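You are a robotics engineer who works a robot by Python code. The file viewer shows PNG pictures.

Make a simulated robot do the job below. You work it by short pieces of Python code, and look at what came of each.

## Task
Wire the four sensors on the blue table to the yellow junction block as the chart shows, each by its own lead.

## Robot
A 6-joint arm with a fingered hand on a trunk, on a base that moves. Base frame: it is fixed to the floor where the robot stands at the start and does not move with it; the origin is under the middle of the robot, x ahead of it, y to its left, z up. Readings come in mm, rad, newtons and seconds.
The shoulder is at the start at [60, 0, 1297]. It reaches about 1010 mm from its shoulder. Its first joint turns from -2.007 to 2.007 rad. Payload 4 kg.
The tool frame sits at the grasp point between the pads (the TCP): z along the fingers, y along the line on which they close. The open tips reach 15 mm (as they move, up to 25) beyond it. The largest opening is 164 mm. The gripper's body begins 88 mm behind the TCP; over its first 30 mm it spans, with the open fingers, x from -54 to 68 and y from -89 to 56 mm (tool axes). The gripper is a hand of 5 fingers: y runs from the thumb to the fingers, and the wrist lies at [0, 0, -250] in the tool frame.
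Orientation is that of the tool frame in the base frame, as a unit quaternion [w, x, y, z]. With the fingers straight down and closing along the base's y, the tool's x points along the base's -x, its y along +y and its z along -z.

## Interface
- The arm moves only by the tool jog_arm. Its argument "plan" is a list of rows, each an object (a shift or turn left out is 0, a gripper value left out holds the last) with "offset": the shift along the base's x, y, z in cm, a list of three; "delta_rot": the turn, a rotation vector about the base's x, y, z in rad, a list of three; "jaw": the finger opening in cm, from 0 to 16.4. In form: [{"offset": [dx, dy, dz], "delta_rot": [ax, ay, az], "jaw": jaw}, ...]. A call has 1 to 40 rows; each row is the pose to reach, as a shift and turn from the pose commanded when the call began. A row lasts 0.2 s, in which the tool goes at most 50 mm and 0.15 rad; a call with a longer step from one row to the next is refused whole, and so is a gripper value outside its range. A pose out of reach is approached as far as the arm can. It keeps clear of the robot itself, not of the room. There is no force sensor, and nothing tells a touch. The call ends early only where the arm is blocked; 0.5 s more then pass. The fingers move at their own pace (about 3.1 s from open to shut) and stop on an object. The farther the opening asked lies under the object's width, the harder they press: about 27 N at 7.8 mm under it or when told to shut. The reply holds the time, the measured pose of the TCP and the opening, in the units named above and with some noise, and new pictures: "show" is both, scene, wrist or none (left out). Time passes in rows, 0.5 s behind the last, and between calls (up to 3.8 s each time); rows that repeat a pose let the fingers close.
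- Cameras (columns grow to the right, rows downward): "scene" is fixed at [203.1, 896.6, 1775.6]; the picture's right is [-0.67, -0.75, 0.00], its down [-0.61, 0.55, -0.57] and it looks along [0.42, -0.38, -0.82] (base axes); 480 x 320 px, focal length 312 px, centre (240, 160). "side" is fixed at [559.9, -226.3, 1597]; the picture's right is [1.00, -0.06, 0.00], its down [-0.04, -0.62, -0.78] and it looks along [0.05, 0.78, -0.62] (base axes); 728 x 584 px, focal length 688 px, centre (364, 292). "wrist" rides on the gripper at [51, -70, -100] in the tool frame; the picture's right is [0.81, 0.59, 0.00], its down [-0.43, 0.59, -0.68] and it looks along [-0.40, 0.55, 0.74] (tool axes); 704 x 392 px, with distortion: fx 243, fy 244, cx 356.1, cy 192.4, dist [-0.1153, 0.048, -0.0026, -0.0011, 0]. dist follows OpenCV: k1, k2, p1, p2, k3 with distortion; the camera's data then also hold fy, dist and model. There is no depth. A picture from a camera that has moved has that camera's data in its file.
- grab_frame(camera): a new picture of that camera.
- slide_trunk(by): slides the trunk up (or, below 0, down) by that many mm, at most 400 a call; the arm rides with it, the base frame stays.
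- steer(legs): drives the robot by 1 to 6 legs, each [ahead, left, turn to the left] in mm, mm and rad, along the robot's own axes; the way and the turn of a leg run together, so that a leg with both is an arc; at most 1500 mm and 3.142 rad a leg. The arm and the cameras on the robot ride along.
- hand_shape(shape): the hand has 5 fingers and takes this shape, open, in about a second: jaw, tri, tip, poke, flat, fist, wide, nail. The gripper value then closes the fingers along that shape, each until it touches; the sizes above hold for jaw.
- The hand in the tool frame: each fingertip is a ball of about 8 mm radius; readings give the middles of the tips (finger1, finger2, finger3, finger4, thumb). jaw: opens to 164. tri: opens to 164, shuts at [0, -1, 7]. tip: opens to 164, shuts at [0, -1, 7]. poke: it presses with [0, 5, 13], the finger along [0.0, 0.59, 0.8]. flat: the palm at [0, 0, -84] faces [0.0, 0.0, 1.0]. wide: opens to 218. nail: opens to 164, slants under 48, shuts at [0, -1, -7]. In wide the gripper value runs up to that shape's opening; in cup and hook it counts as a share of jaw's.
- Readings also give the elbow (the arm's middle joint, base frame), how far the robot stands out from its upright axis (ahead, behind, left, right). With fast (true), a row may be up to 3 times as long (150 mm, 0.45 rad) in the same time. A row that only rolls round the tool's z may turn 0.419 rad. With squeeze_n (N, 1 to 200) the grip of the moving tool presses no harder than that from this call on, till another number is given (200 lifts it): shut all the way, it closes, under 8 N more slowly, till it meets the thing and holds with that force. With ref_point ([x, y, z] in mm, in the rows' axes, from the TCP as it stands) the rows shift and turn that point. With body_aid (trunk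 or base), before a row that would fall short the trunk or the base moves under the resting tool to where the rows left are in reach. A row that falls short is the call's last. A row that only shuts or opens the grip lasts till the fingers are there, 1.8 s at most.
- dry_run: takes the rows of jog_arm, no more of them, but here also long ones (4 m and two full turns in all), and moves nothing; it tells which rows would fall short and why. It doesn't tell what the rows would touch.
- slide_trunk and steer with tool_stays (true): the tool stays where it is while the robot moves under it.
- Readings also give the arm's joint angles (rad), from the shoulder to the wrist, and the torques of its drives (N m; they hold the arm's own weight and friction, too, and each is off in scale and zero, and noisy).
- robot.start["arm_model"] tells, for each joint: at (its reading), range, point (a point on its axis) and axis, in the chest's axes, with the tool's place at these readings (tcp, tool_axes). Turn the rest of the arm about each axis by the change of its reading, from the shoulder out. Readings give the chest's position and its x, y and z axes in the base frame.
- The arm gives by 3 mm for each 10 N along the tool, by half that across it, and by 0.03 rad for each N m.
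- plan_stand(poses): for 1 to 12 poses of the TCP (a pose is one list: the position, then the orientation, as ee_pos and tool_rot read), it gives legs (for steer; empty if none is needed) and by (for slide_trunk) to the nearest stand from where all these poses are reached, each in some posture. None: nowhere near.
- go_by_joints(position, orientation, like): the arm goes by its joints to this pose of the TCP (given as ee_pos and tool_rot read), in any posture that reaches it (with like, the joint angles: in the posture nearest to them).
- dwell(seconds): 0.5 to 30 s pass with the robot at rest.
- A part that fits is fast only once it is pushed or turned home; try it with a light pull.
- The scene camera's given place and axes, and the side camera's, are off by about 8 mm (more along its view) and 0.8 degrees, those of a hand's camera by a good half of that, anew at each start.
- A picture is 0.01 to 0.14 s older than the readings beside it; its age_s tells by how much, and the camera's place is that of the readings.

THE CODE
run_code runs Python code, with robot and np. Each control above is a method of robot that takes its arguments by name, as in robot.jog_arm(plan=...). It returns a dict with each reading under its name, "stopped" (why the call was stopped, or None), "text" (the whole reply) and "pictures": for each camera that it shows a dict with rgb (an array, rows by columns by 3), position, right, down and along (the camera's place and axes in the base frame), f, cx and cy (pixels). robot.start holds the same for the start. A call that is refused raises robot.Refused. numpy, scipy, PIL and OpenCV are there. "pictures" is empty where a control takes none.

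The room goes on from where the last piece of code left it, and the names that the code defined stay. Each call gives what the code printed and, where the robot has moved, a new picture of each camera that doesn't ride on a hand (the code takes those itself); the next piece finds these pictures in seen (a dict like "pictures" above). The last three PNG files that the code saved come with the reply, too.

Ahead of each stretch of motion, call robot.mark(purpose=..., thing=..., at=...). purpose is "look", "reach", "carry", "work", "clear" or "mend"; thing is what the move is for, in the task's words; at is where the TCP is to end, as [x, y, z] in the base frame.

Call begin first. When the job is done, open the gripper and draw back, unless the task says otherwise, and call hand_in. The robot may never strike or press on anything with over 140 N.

Request:
begin()

```text
The code runs in /workdir/runs/start0.
time_s: 0.0
ee_pos: [391.3, 278.2, 1134.7]
tool_rot: [0.0, 0.0, 1.0, -0.001]
width: 164.0
shape: jaw
fingertips: [[85.5, -28.0, 6.6], [53.4, 73.0, 6.7], [-52.4, 72.9, 7.1], [-85.2, -28.2, 6.7], [-0.6, -89.9, 7.7]]
joint angles: [-0.696, 0.204, 0.0, 2.124, 0.0, 0.812, -0.874]
joint torques: [-1.04, -15.49, 0.67, -9.01, -0.05, -0.03, -0.1]
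elbow: [144.0, 70.3, 1636.6]
trunk travel left (down, up): [-825.0, 165.0]
robot x, y, heading: [-0.9, 1.4, 0.004]
stands out: [487.0, 308.0, 363.0, 308.0]
chest position: [1.5, 2.7, 1296.8]
chest axes: [[1.0, 0.0, -0.0007], [0.0, 1.0, -0.0018], [0.0007, 0.0018, 1.0]]
at 0 s; pictures: scene, side
```

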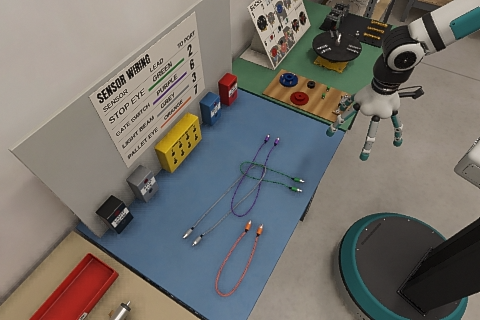

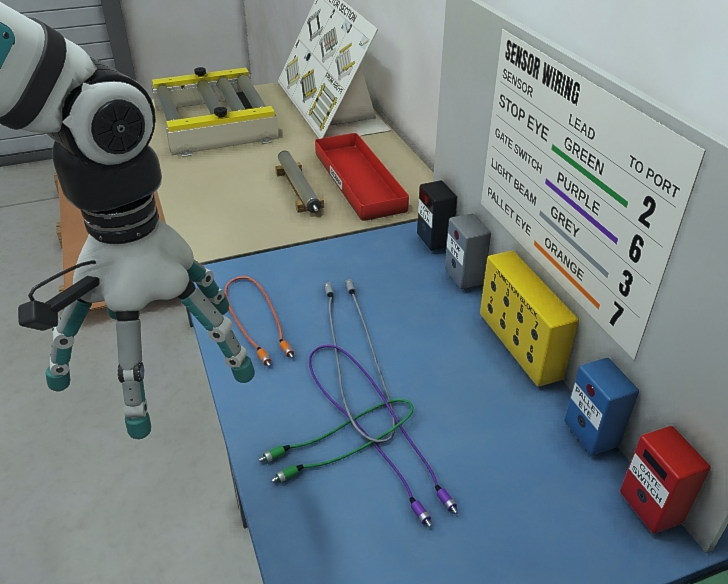

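```python
import pprint
from PIL import Image
s=robot.start
for k,v in s.items():
    if k not in('pictures','text'): print(k,v)
for k,p in s['pictures'].items():
    print(k,{a:b for a,b in p.items() if a!='rgb'})
r=robot.grab_frame(camera='wrist')
print(r.keys())
p=r['pictures']['wrist']
print({a:b for a,b in p.items() if a!='rgb'})
Image.fromarray(p['rgb']).resize((1408,784),Image.LANCZOS).save('w0.png')
Image.fromarray(s['pictures']['side']['rgb']).resize((1456,1168),Image.LANCZOS).save('side0.png')
Image.fromarray(s['pictures']['scene']['rgb']).resize((1440,960),Image.LANCZOS).save('scene0.png')
```

```text
stopped None
time_s 0.0
ee_pos [391.3, 278.2, 1134.7]
tool_rot [0.0, 0.0, 1.0, -0.001]
width 164.0
shape jaw
fingertips [[85.5, -28.0, 6.6], [53.4, 73.0, 6.7], [-52.4, 72.9, 7.1], [-85.2, -28.2, 6.7], [-0.6, -89.9, 7.7]]
joint angles [-0.696, 0.204, 0.0, 2.124, 0.0, 0.812, -0.874]
joint torques [-1.04, -15.49, 0.67, -9.01, -0.05, -0.03, -0.1]
elbow [144.0, 70.3, 1636.6]
trunk travel left (down, up) [-825.0, 165.0]
robot x, y, heading [-0.9, 1.4, 0.004]
stands out [487.0, 308.0, 363.0, 308.0]
chest position [1.5, 2.7, 1296.8]
chest axes [[1.0, 0.0, -0.0007], [0.0, 1.0, -0.0018], [0.0007, 0.0018, 1.0]]
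arm_model {'at': [-0.69639, 0.2042, 0.0, 2.12459, 0.0007, 0.81228, -0.87476], 'range': [[-1.95477, 1.95477], [-0.31416, 2.70526], [0.0, 0.0], [0.03491, 2.56563], [-2.86234, 2.86234], [-1.41372, 1.41372], [-3.00197, 3.00197]], 'point': [[59.1, -2.1, -99.6], [59.0, -2.3, 0.4], [75.4, 11.3, 104.0], [142.9, 67.4, 338.1], [235.6, 145.0, 277.7], [388.8, 273.4, 89.0], [388.9, 273.6, 19.0]], 'axis': [[0.0007, 0.0018, -1.0], [-0.6415, 0.7671, 0.0009], [0.0, 0.0, 0.0], [-0.6415, 0.7671, 0.0009], [0.5576, 0.4671, -0.6862], [-0.6412, 0.7674, 0.0014], [0.0009, 0.0025, -1.0]], 'slides': [False, False, False, False, False, False, False], 'tcp': [389.0, 274.0, -161.0], 'tool_axes': [[-1.0, 0.0, -0.0009], [0.0, 1.0, 0.0025], [0.0009, 0.0025, -1.0]]}
scene {'position': array([ 203.1,  896.6, 1775.6]), 'right': array([-0.6661, -0.7458,  0.    ]), 'down': array([-0.6133,  0.5478, -0.569 ]), 'along': array([ 0.4244, -0.379 , -0.8223]), 'f': 311.5, 'cx': 240.0, 'cy': 160.0, 'age_s': 0.033}
wrist {'position': array([ 339.6,  209. , 1233.5]), 'right': array([-0.8092,  0.5876, -0.0013]), 'down': array([0.4322, 0.5966, 0.6762]), 'along': array([ 0.3981,  0.5467, -0.7367]), 'f': 243.0, 'cx': 356.1, 'cy': 192.4, 'fy': 244.0, 'dist': array([-0.1153,  0.048 , -0.0026, -0.0011,  0.    ]), 'model': 'radial', 'age_s': 0.047}
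side {'position': array([ 559.9, -226.3, 1597. ]), 'right': array([ 0.998 , -0.0634,  0.    ]), 'down': array([-0.0396, -0.6235, -0.7808]), 'along': array([ 0.0495,  0.7792, -0.6248]), 'f': 688.1, 'cx': 364.0, 'cy': 292.0, 'age_s': 0.038}
dict_keys(['stopped', 'text', 'taken', 'pictures'])
{'position': array([ 339.6,  209. , 1233.5]), 'right': array([-0.8092,  0.5876, -0.0013]), 'down': array([0.4322, 0.5966, 0.6762]), 'along': array([ 0.3981,  0.5467, -0.7367]), 'f': 243.0, 'cx': 356.1, 'cy': 192.4, 'fy': 244.0, 'dist': array([-0.1153,  0.048 , -0.0026, -0.0011,  0.    ]), 'model': 'radial', 'age_s': 0.047}
at 0 s; pictures: w0.png, side0.png, scene0.png
```

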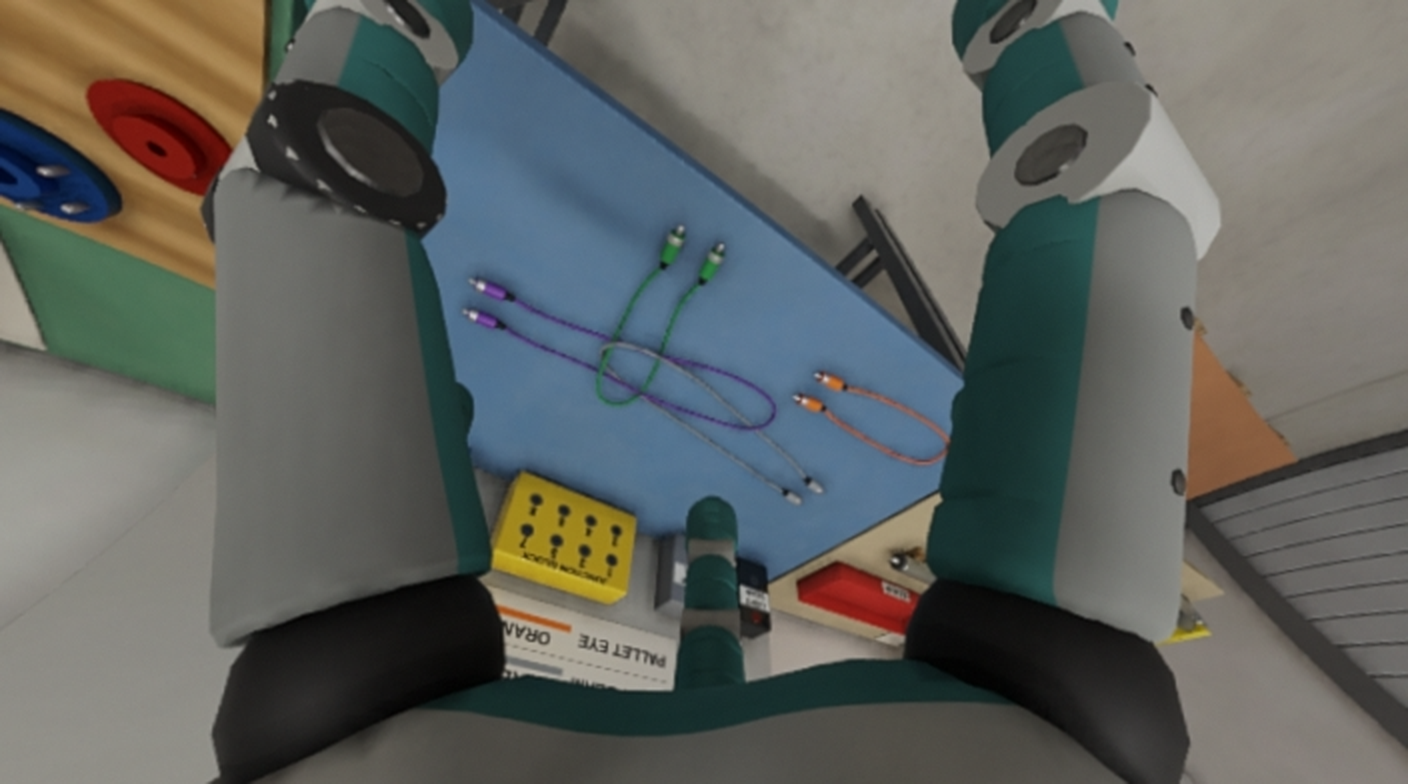

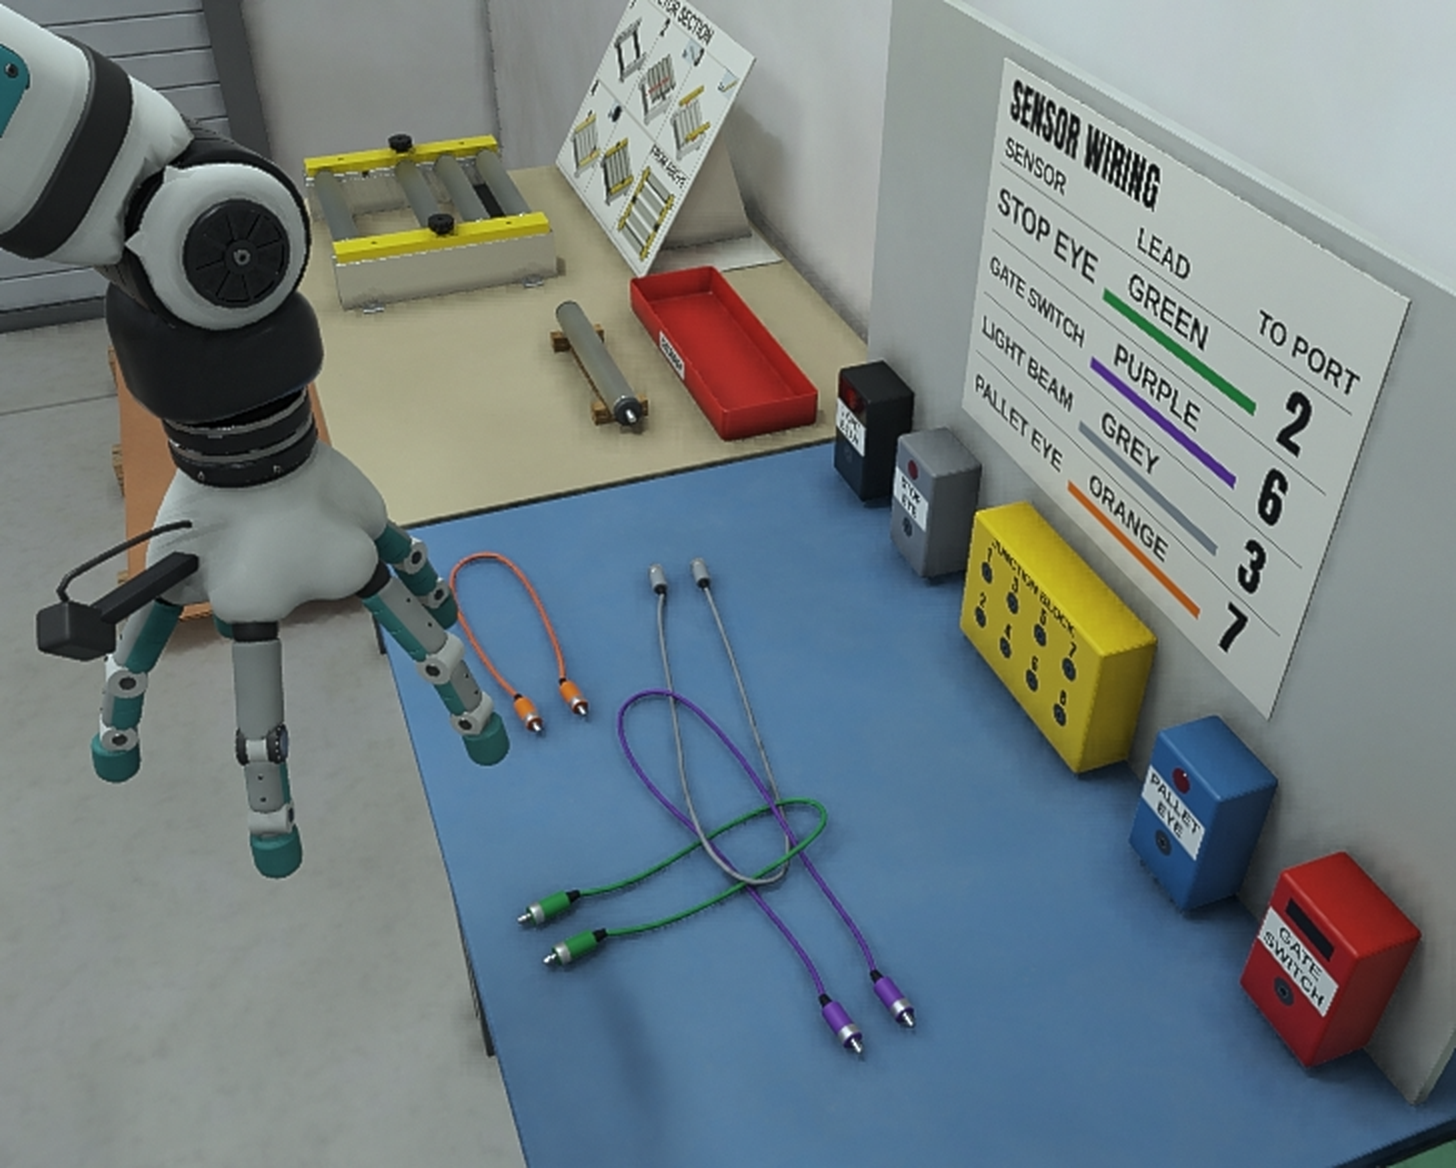

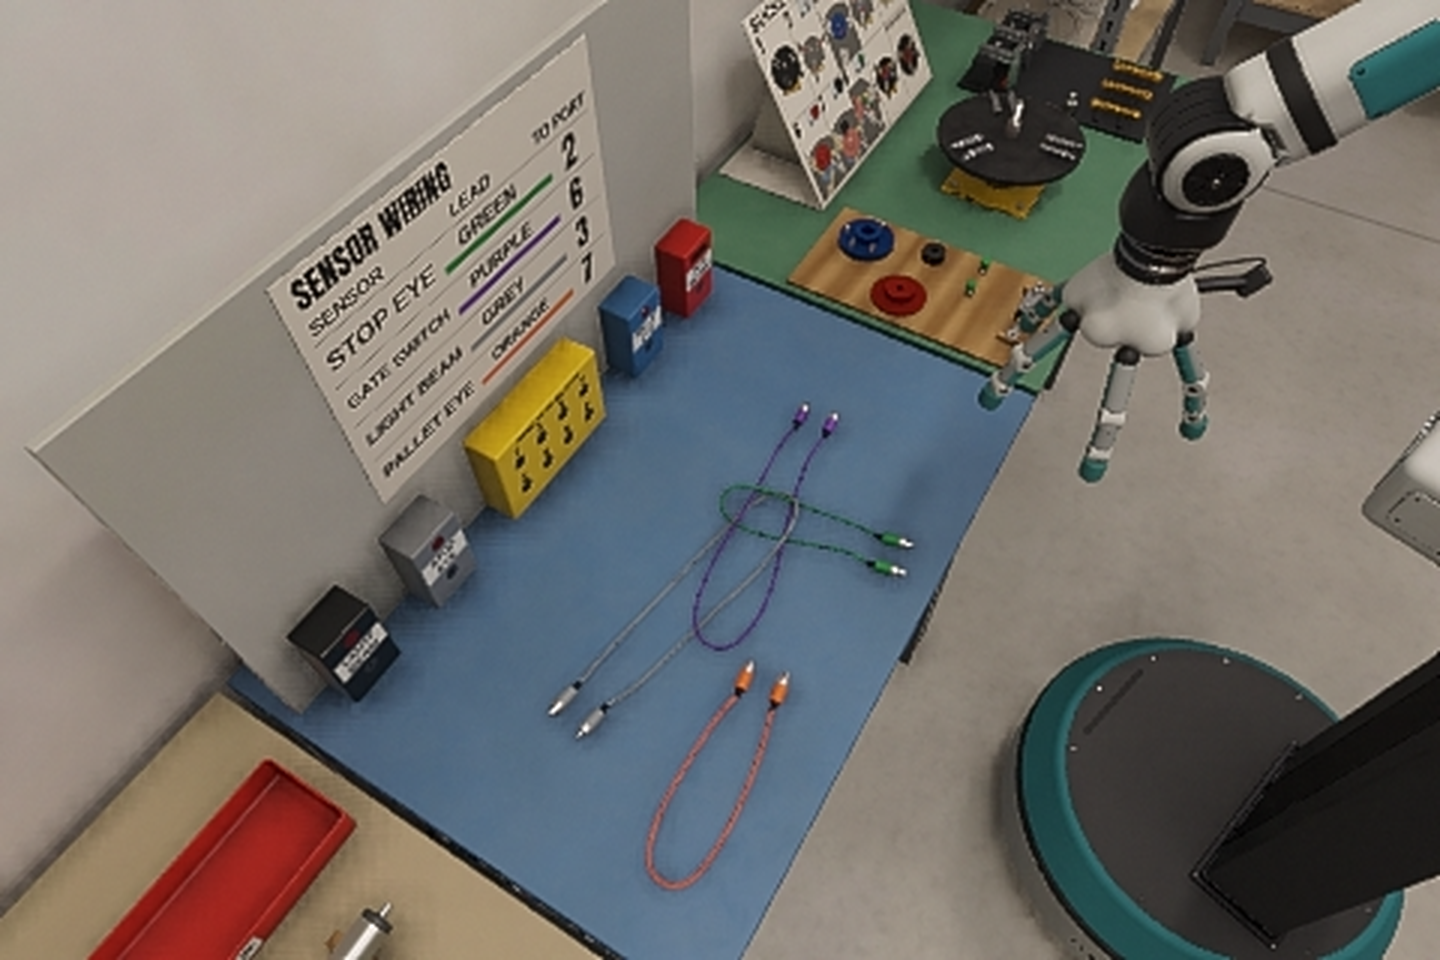

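```python
import cv2
def avg(cam,n=8):
    ims=[];p=None
    for i in range(n):
        p=robot.grab_frame(camera=cam)['pictures'][cam]
        ims.append(p['rgb'].astype(np.float32))
    p=dict(p);p['rgb']=np.clip(np.mean(ims,0)+.5,0,255).astype(np.uint8)
    return p
def crop(p,x0,y0,x1,y1,k,name=None,grid=True,gamma=1):
    im=p['rgb'] if isinstance(p,dict) else p
    c=im[y0:y1,x0:x1]
    if gamma!=1: c=(255*(c/255.)**gamma).astype(np.uint8)
    c=cv2.resize(c,None,fx=k,fy=k,interpolation=cv2.INTER_CUBIC)
    c=np.ascontiguousarray(c)
    if grid:
        st=10 if k>=6 else 20
        for x in range((x0//st+1)*st,x1,st):
            X=int((x-x0+.5)*k); cv2.line(c,(X,0),(X,8),(255,255,0),1); cv2.putText(c,str(x),(X-12,20),0,0.4,(255,255,0),1)
        for y in range((y0//st+1)*st,y1,st):
            Y=int((y-y0+.5)*k); cv2.line(c,(0,Y),(8,Y),(255,255,0),1); cv2.putText(c,str(y),(10,Y+4),0,0.4,(255,255,0),1)
    if name: Image.fromarray(c).save(name)
    return c
S0=avg('side');C0=avg('scene');W0=avg('wrist')
crop(S0,240,330,470,540,6,'a.png')
crop(S0,405,170,728,550,4,'b.png')
crop(W0,220,100,490,320,5,'c.png')
print(robot.grab_frame(camera='side')['text'])
```

```text
taken
at 0 s; pictures: a.png, b.png, c.png
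```

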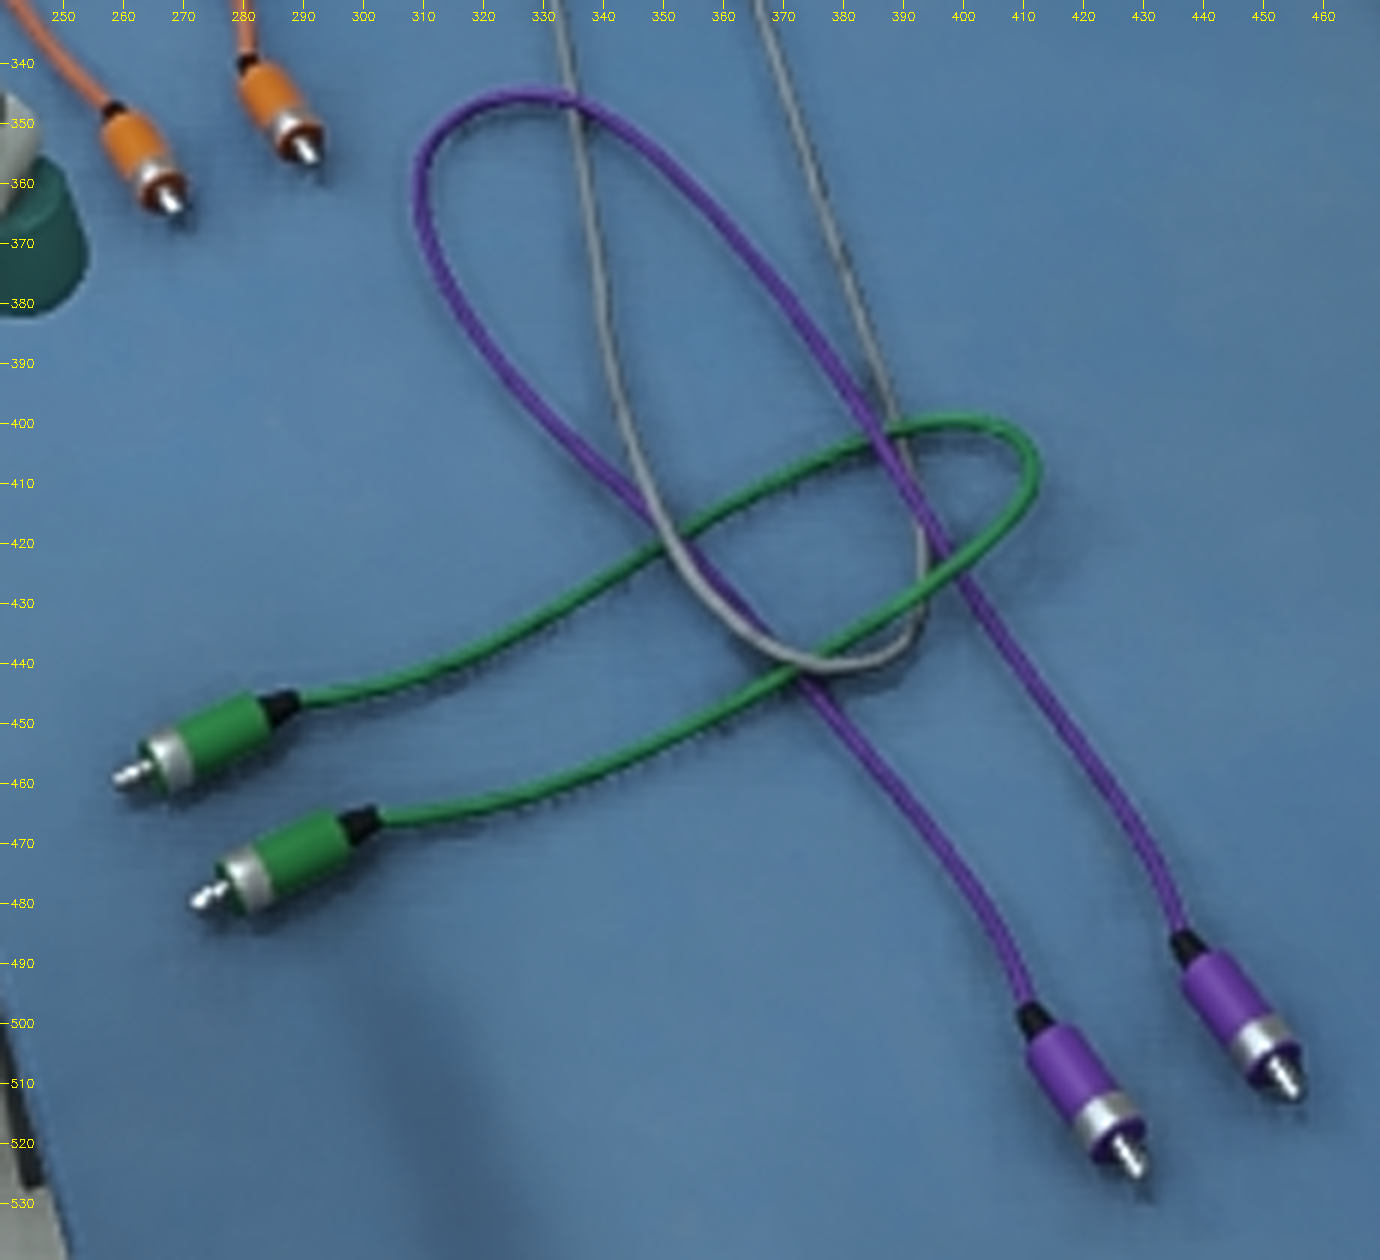

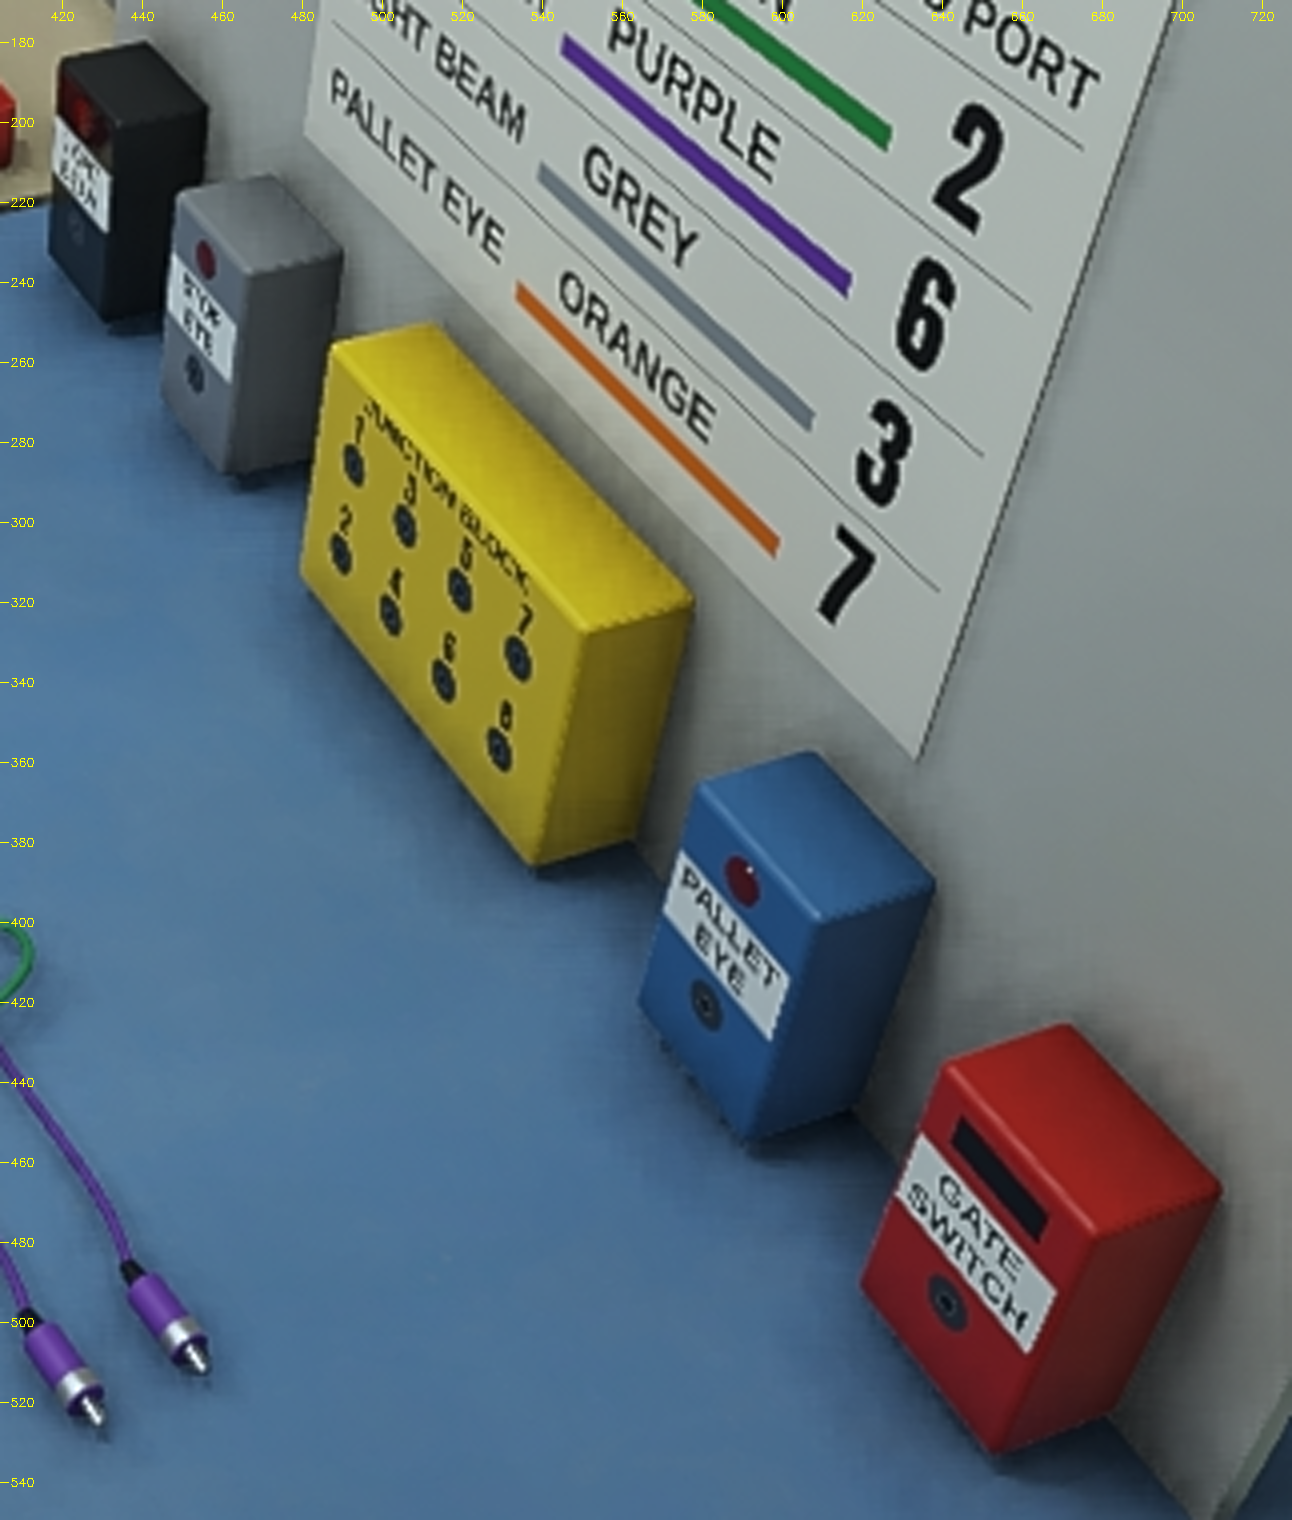

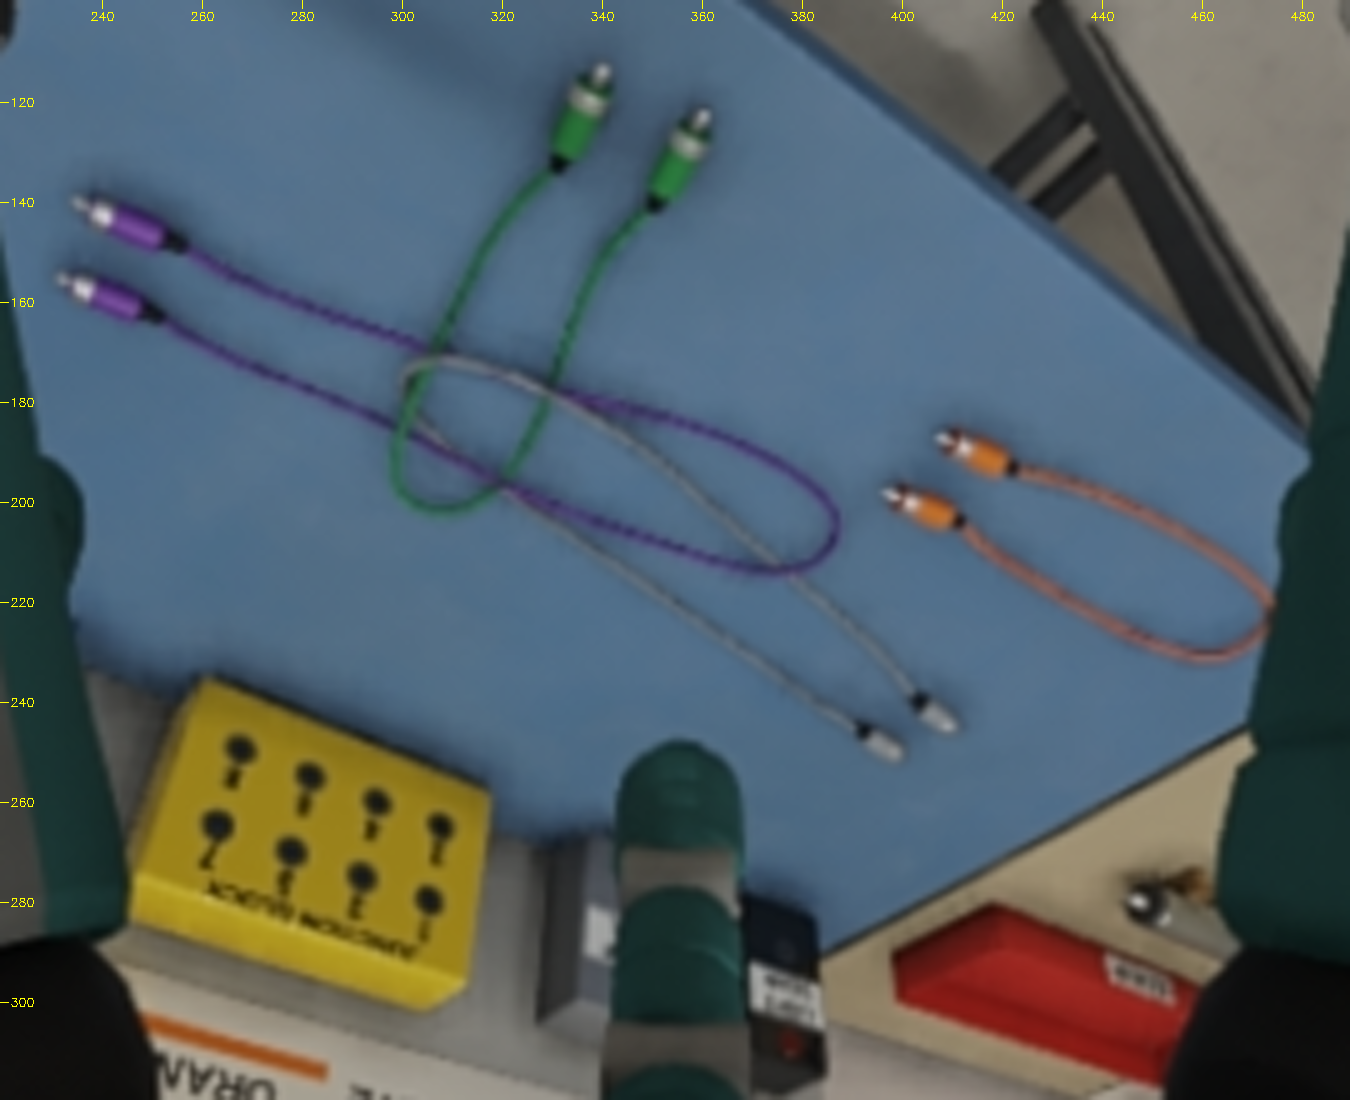

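```python
crop(S0,335,385,420,455,14,'a.png')
crop(C0,85,65,250,245,7,'b.png')
crop(C0,170,125,315,305,7,'c.png')
```

```text
at 0 s; pictures: a.png, b.png, c.png
```

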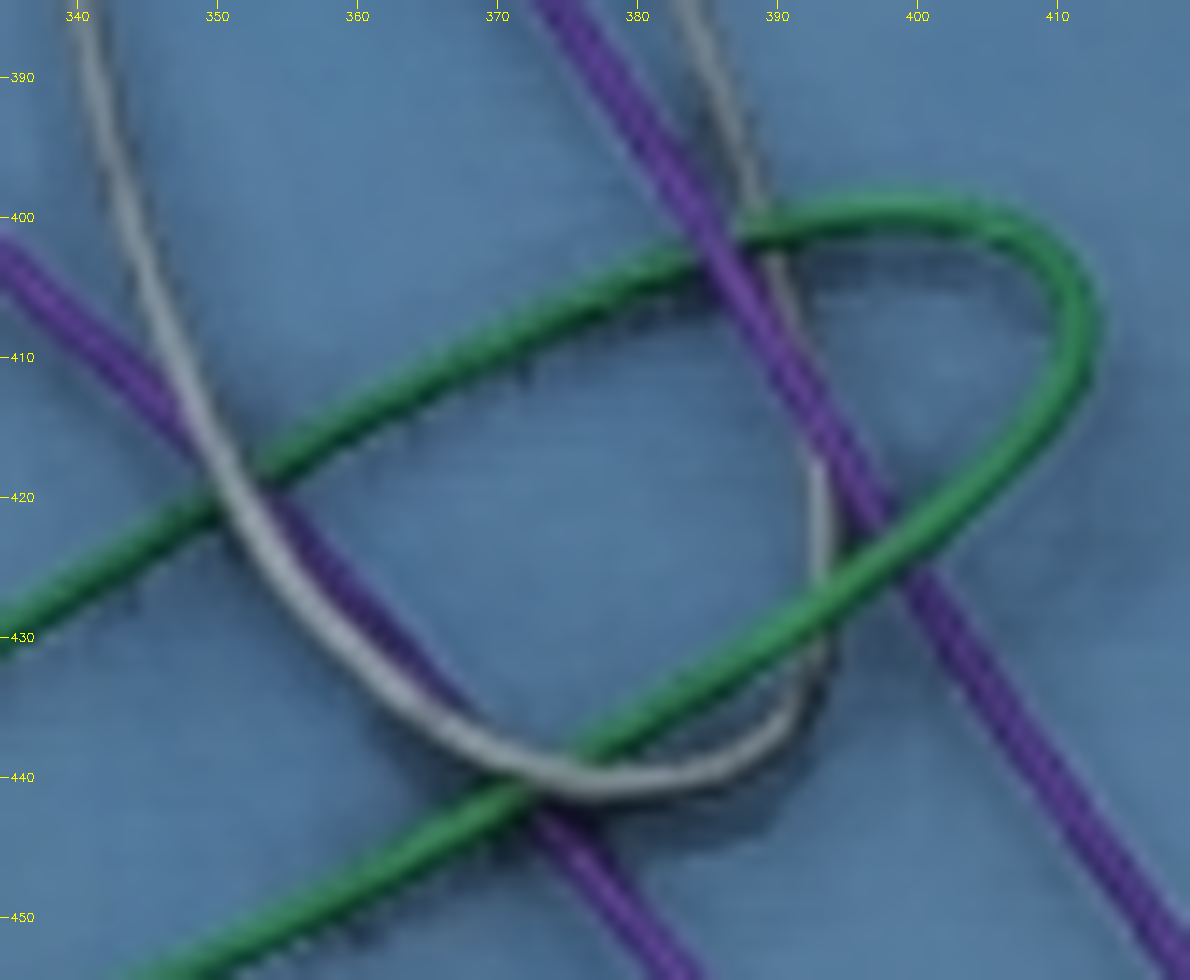

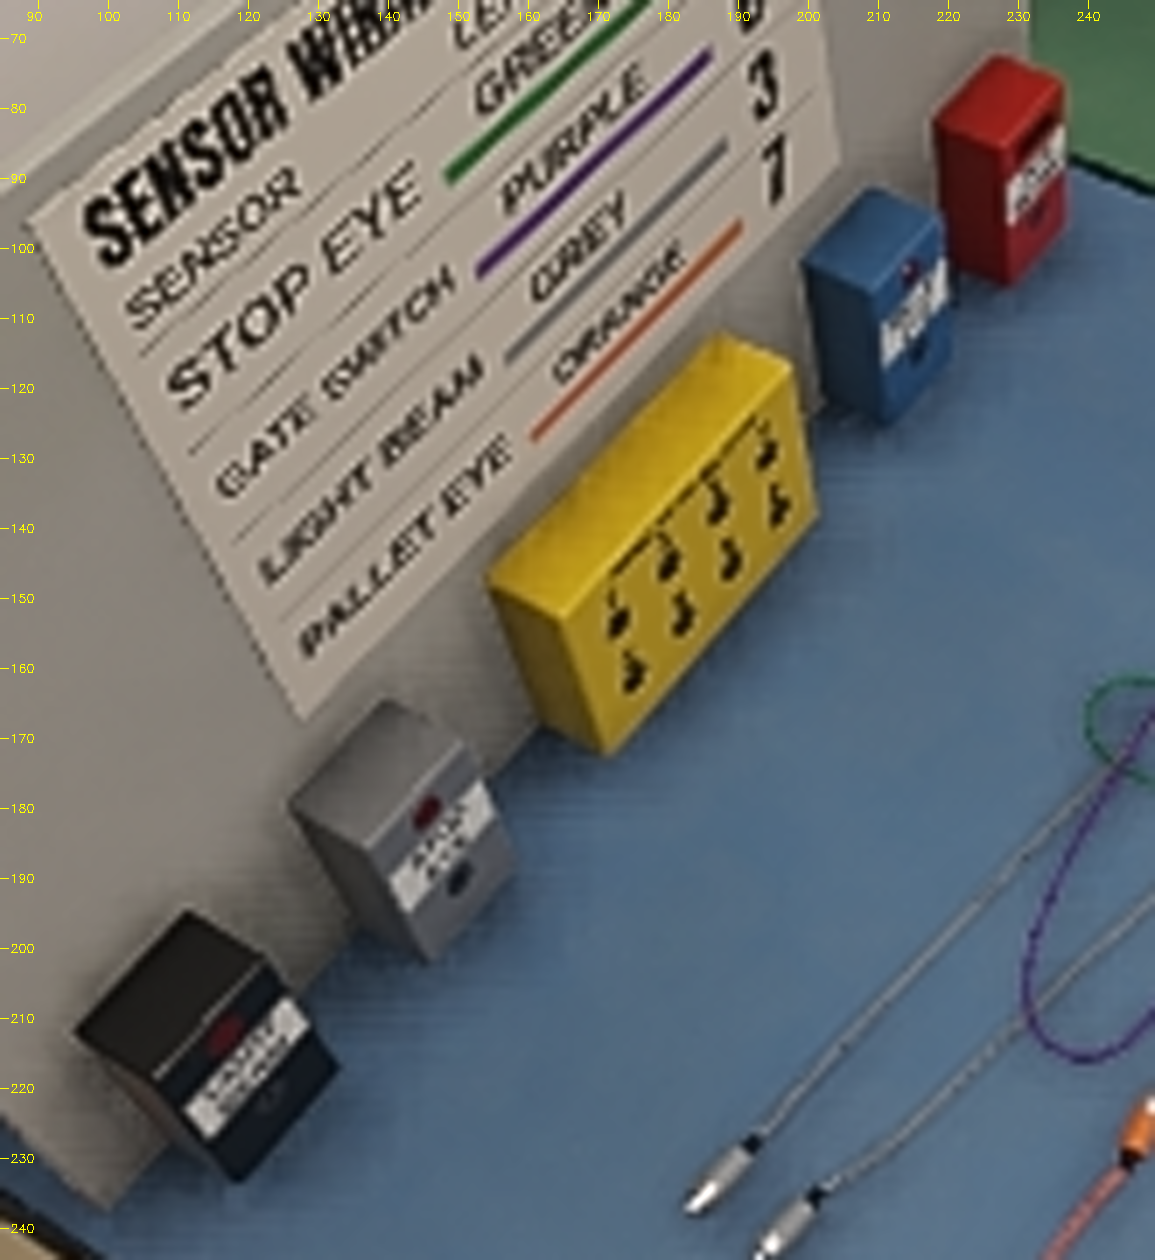

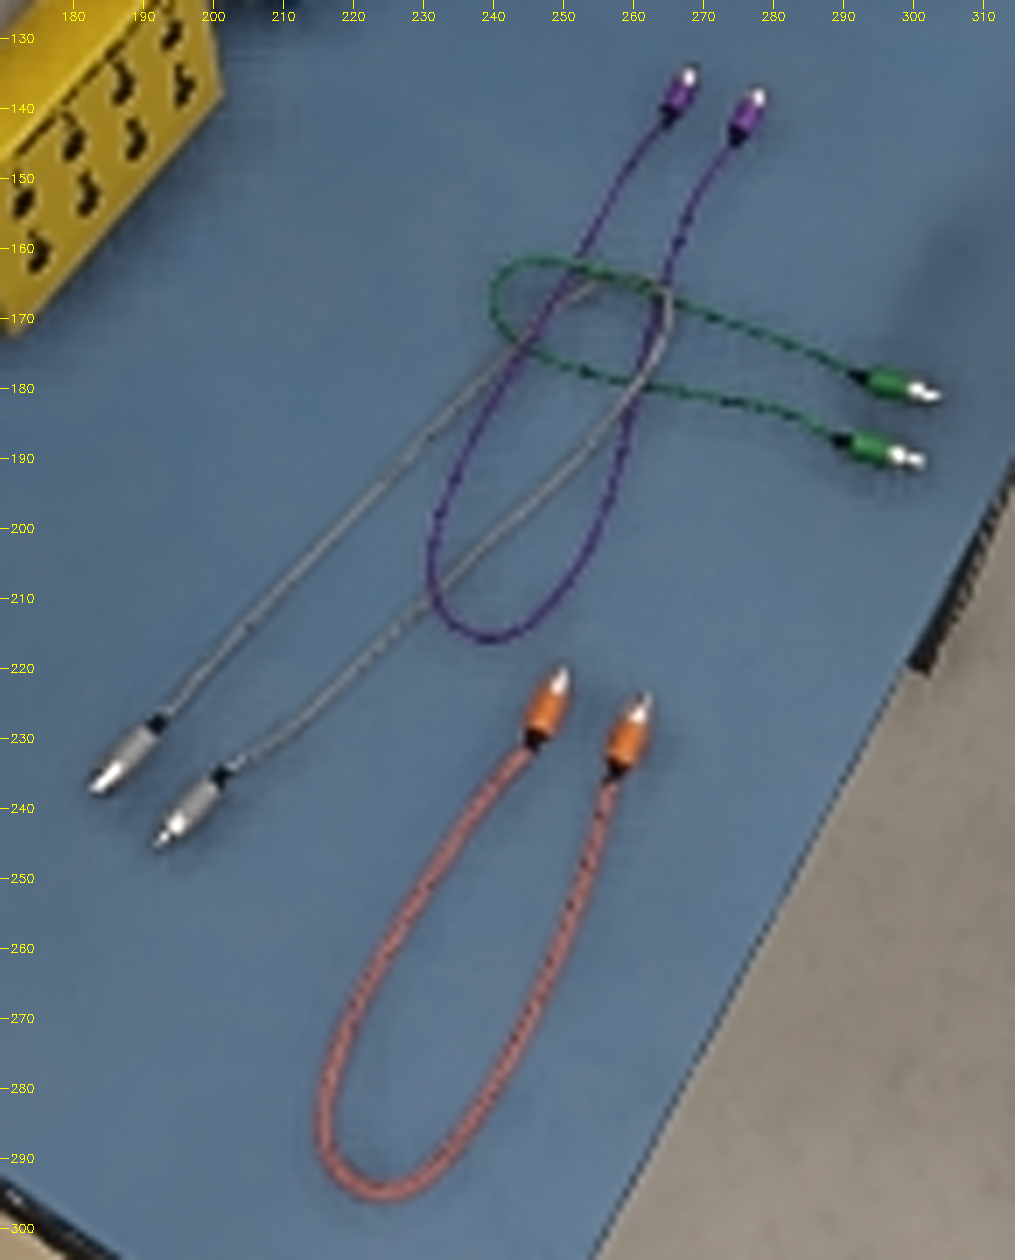

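```python
crop(S0,20,260,370,450,4,'a.png')
crop(C0,315,85,430,175,10,'b.png')
crop(S0,240,265,380,380,9,'c.png')
```

```text
at 0 s; pictures: a.png, b.png, c.png
```

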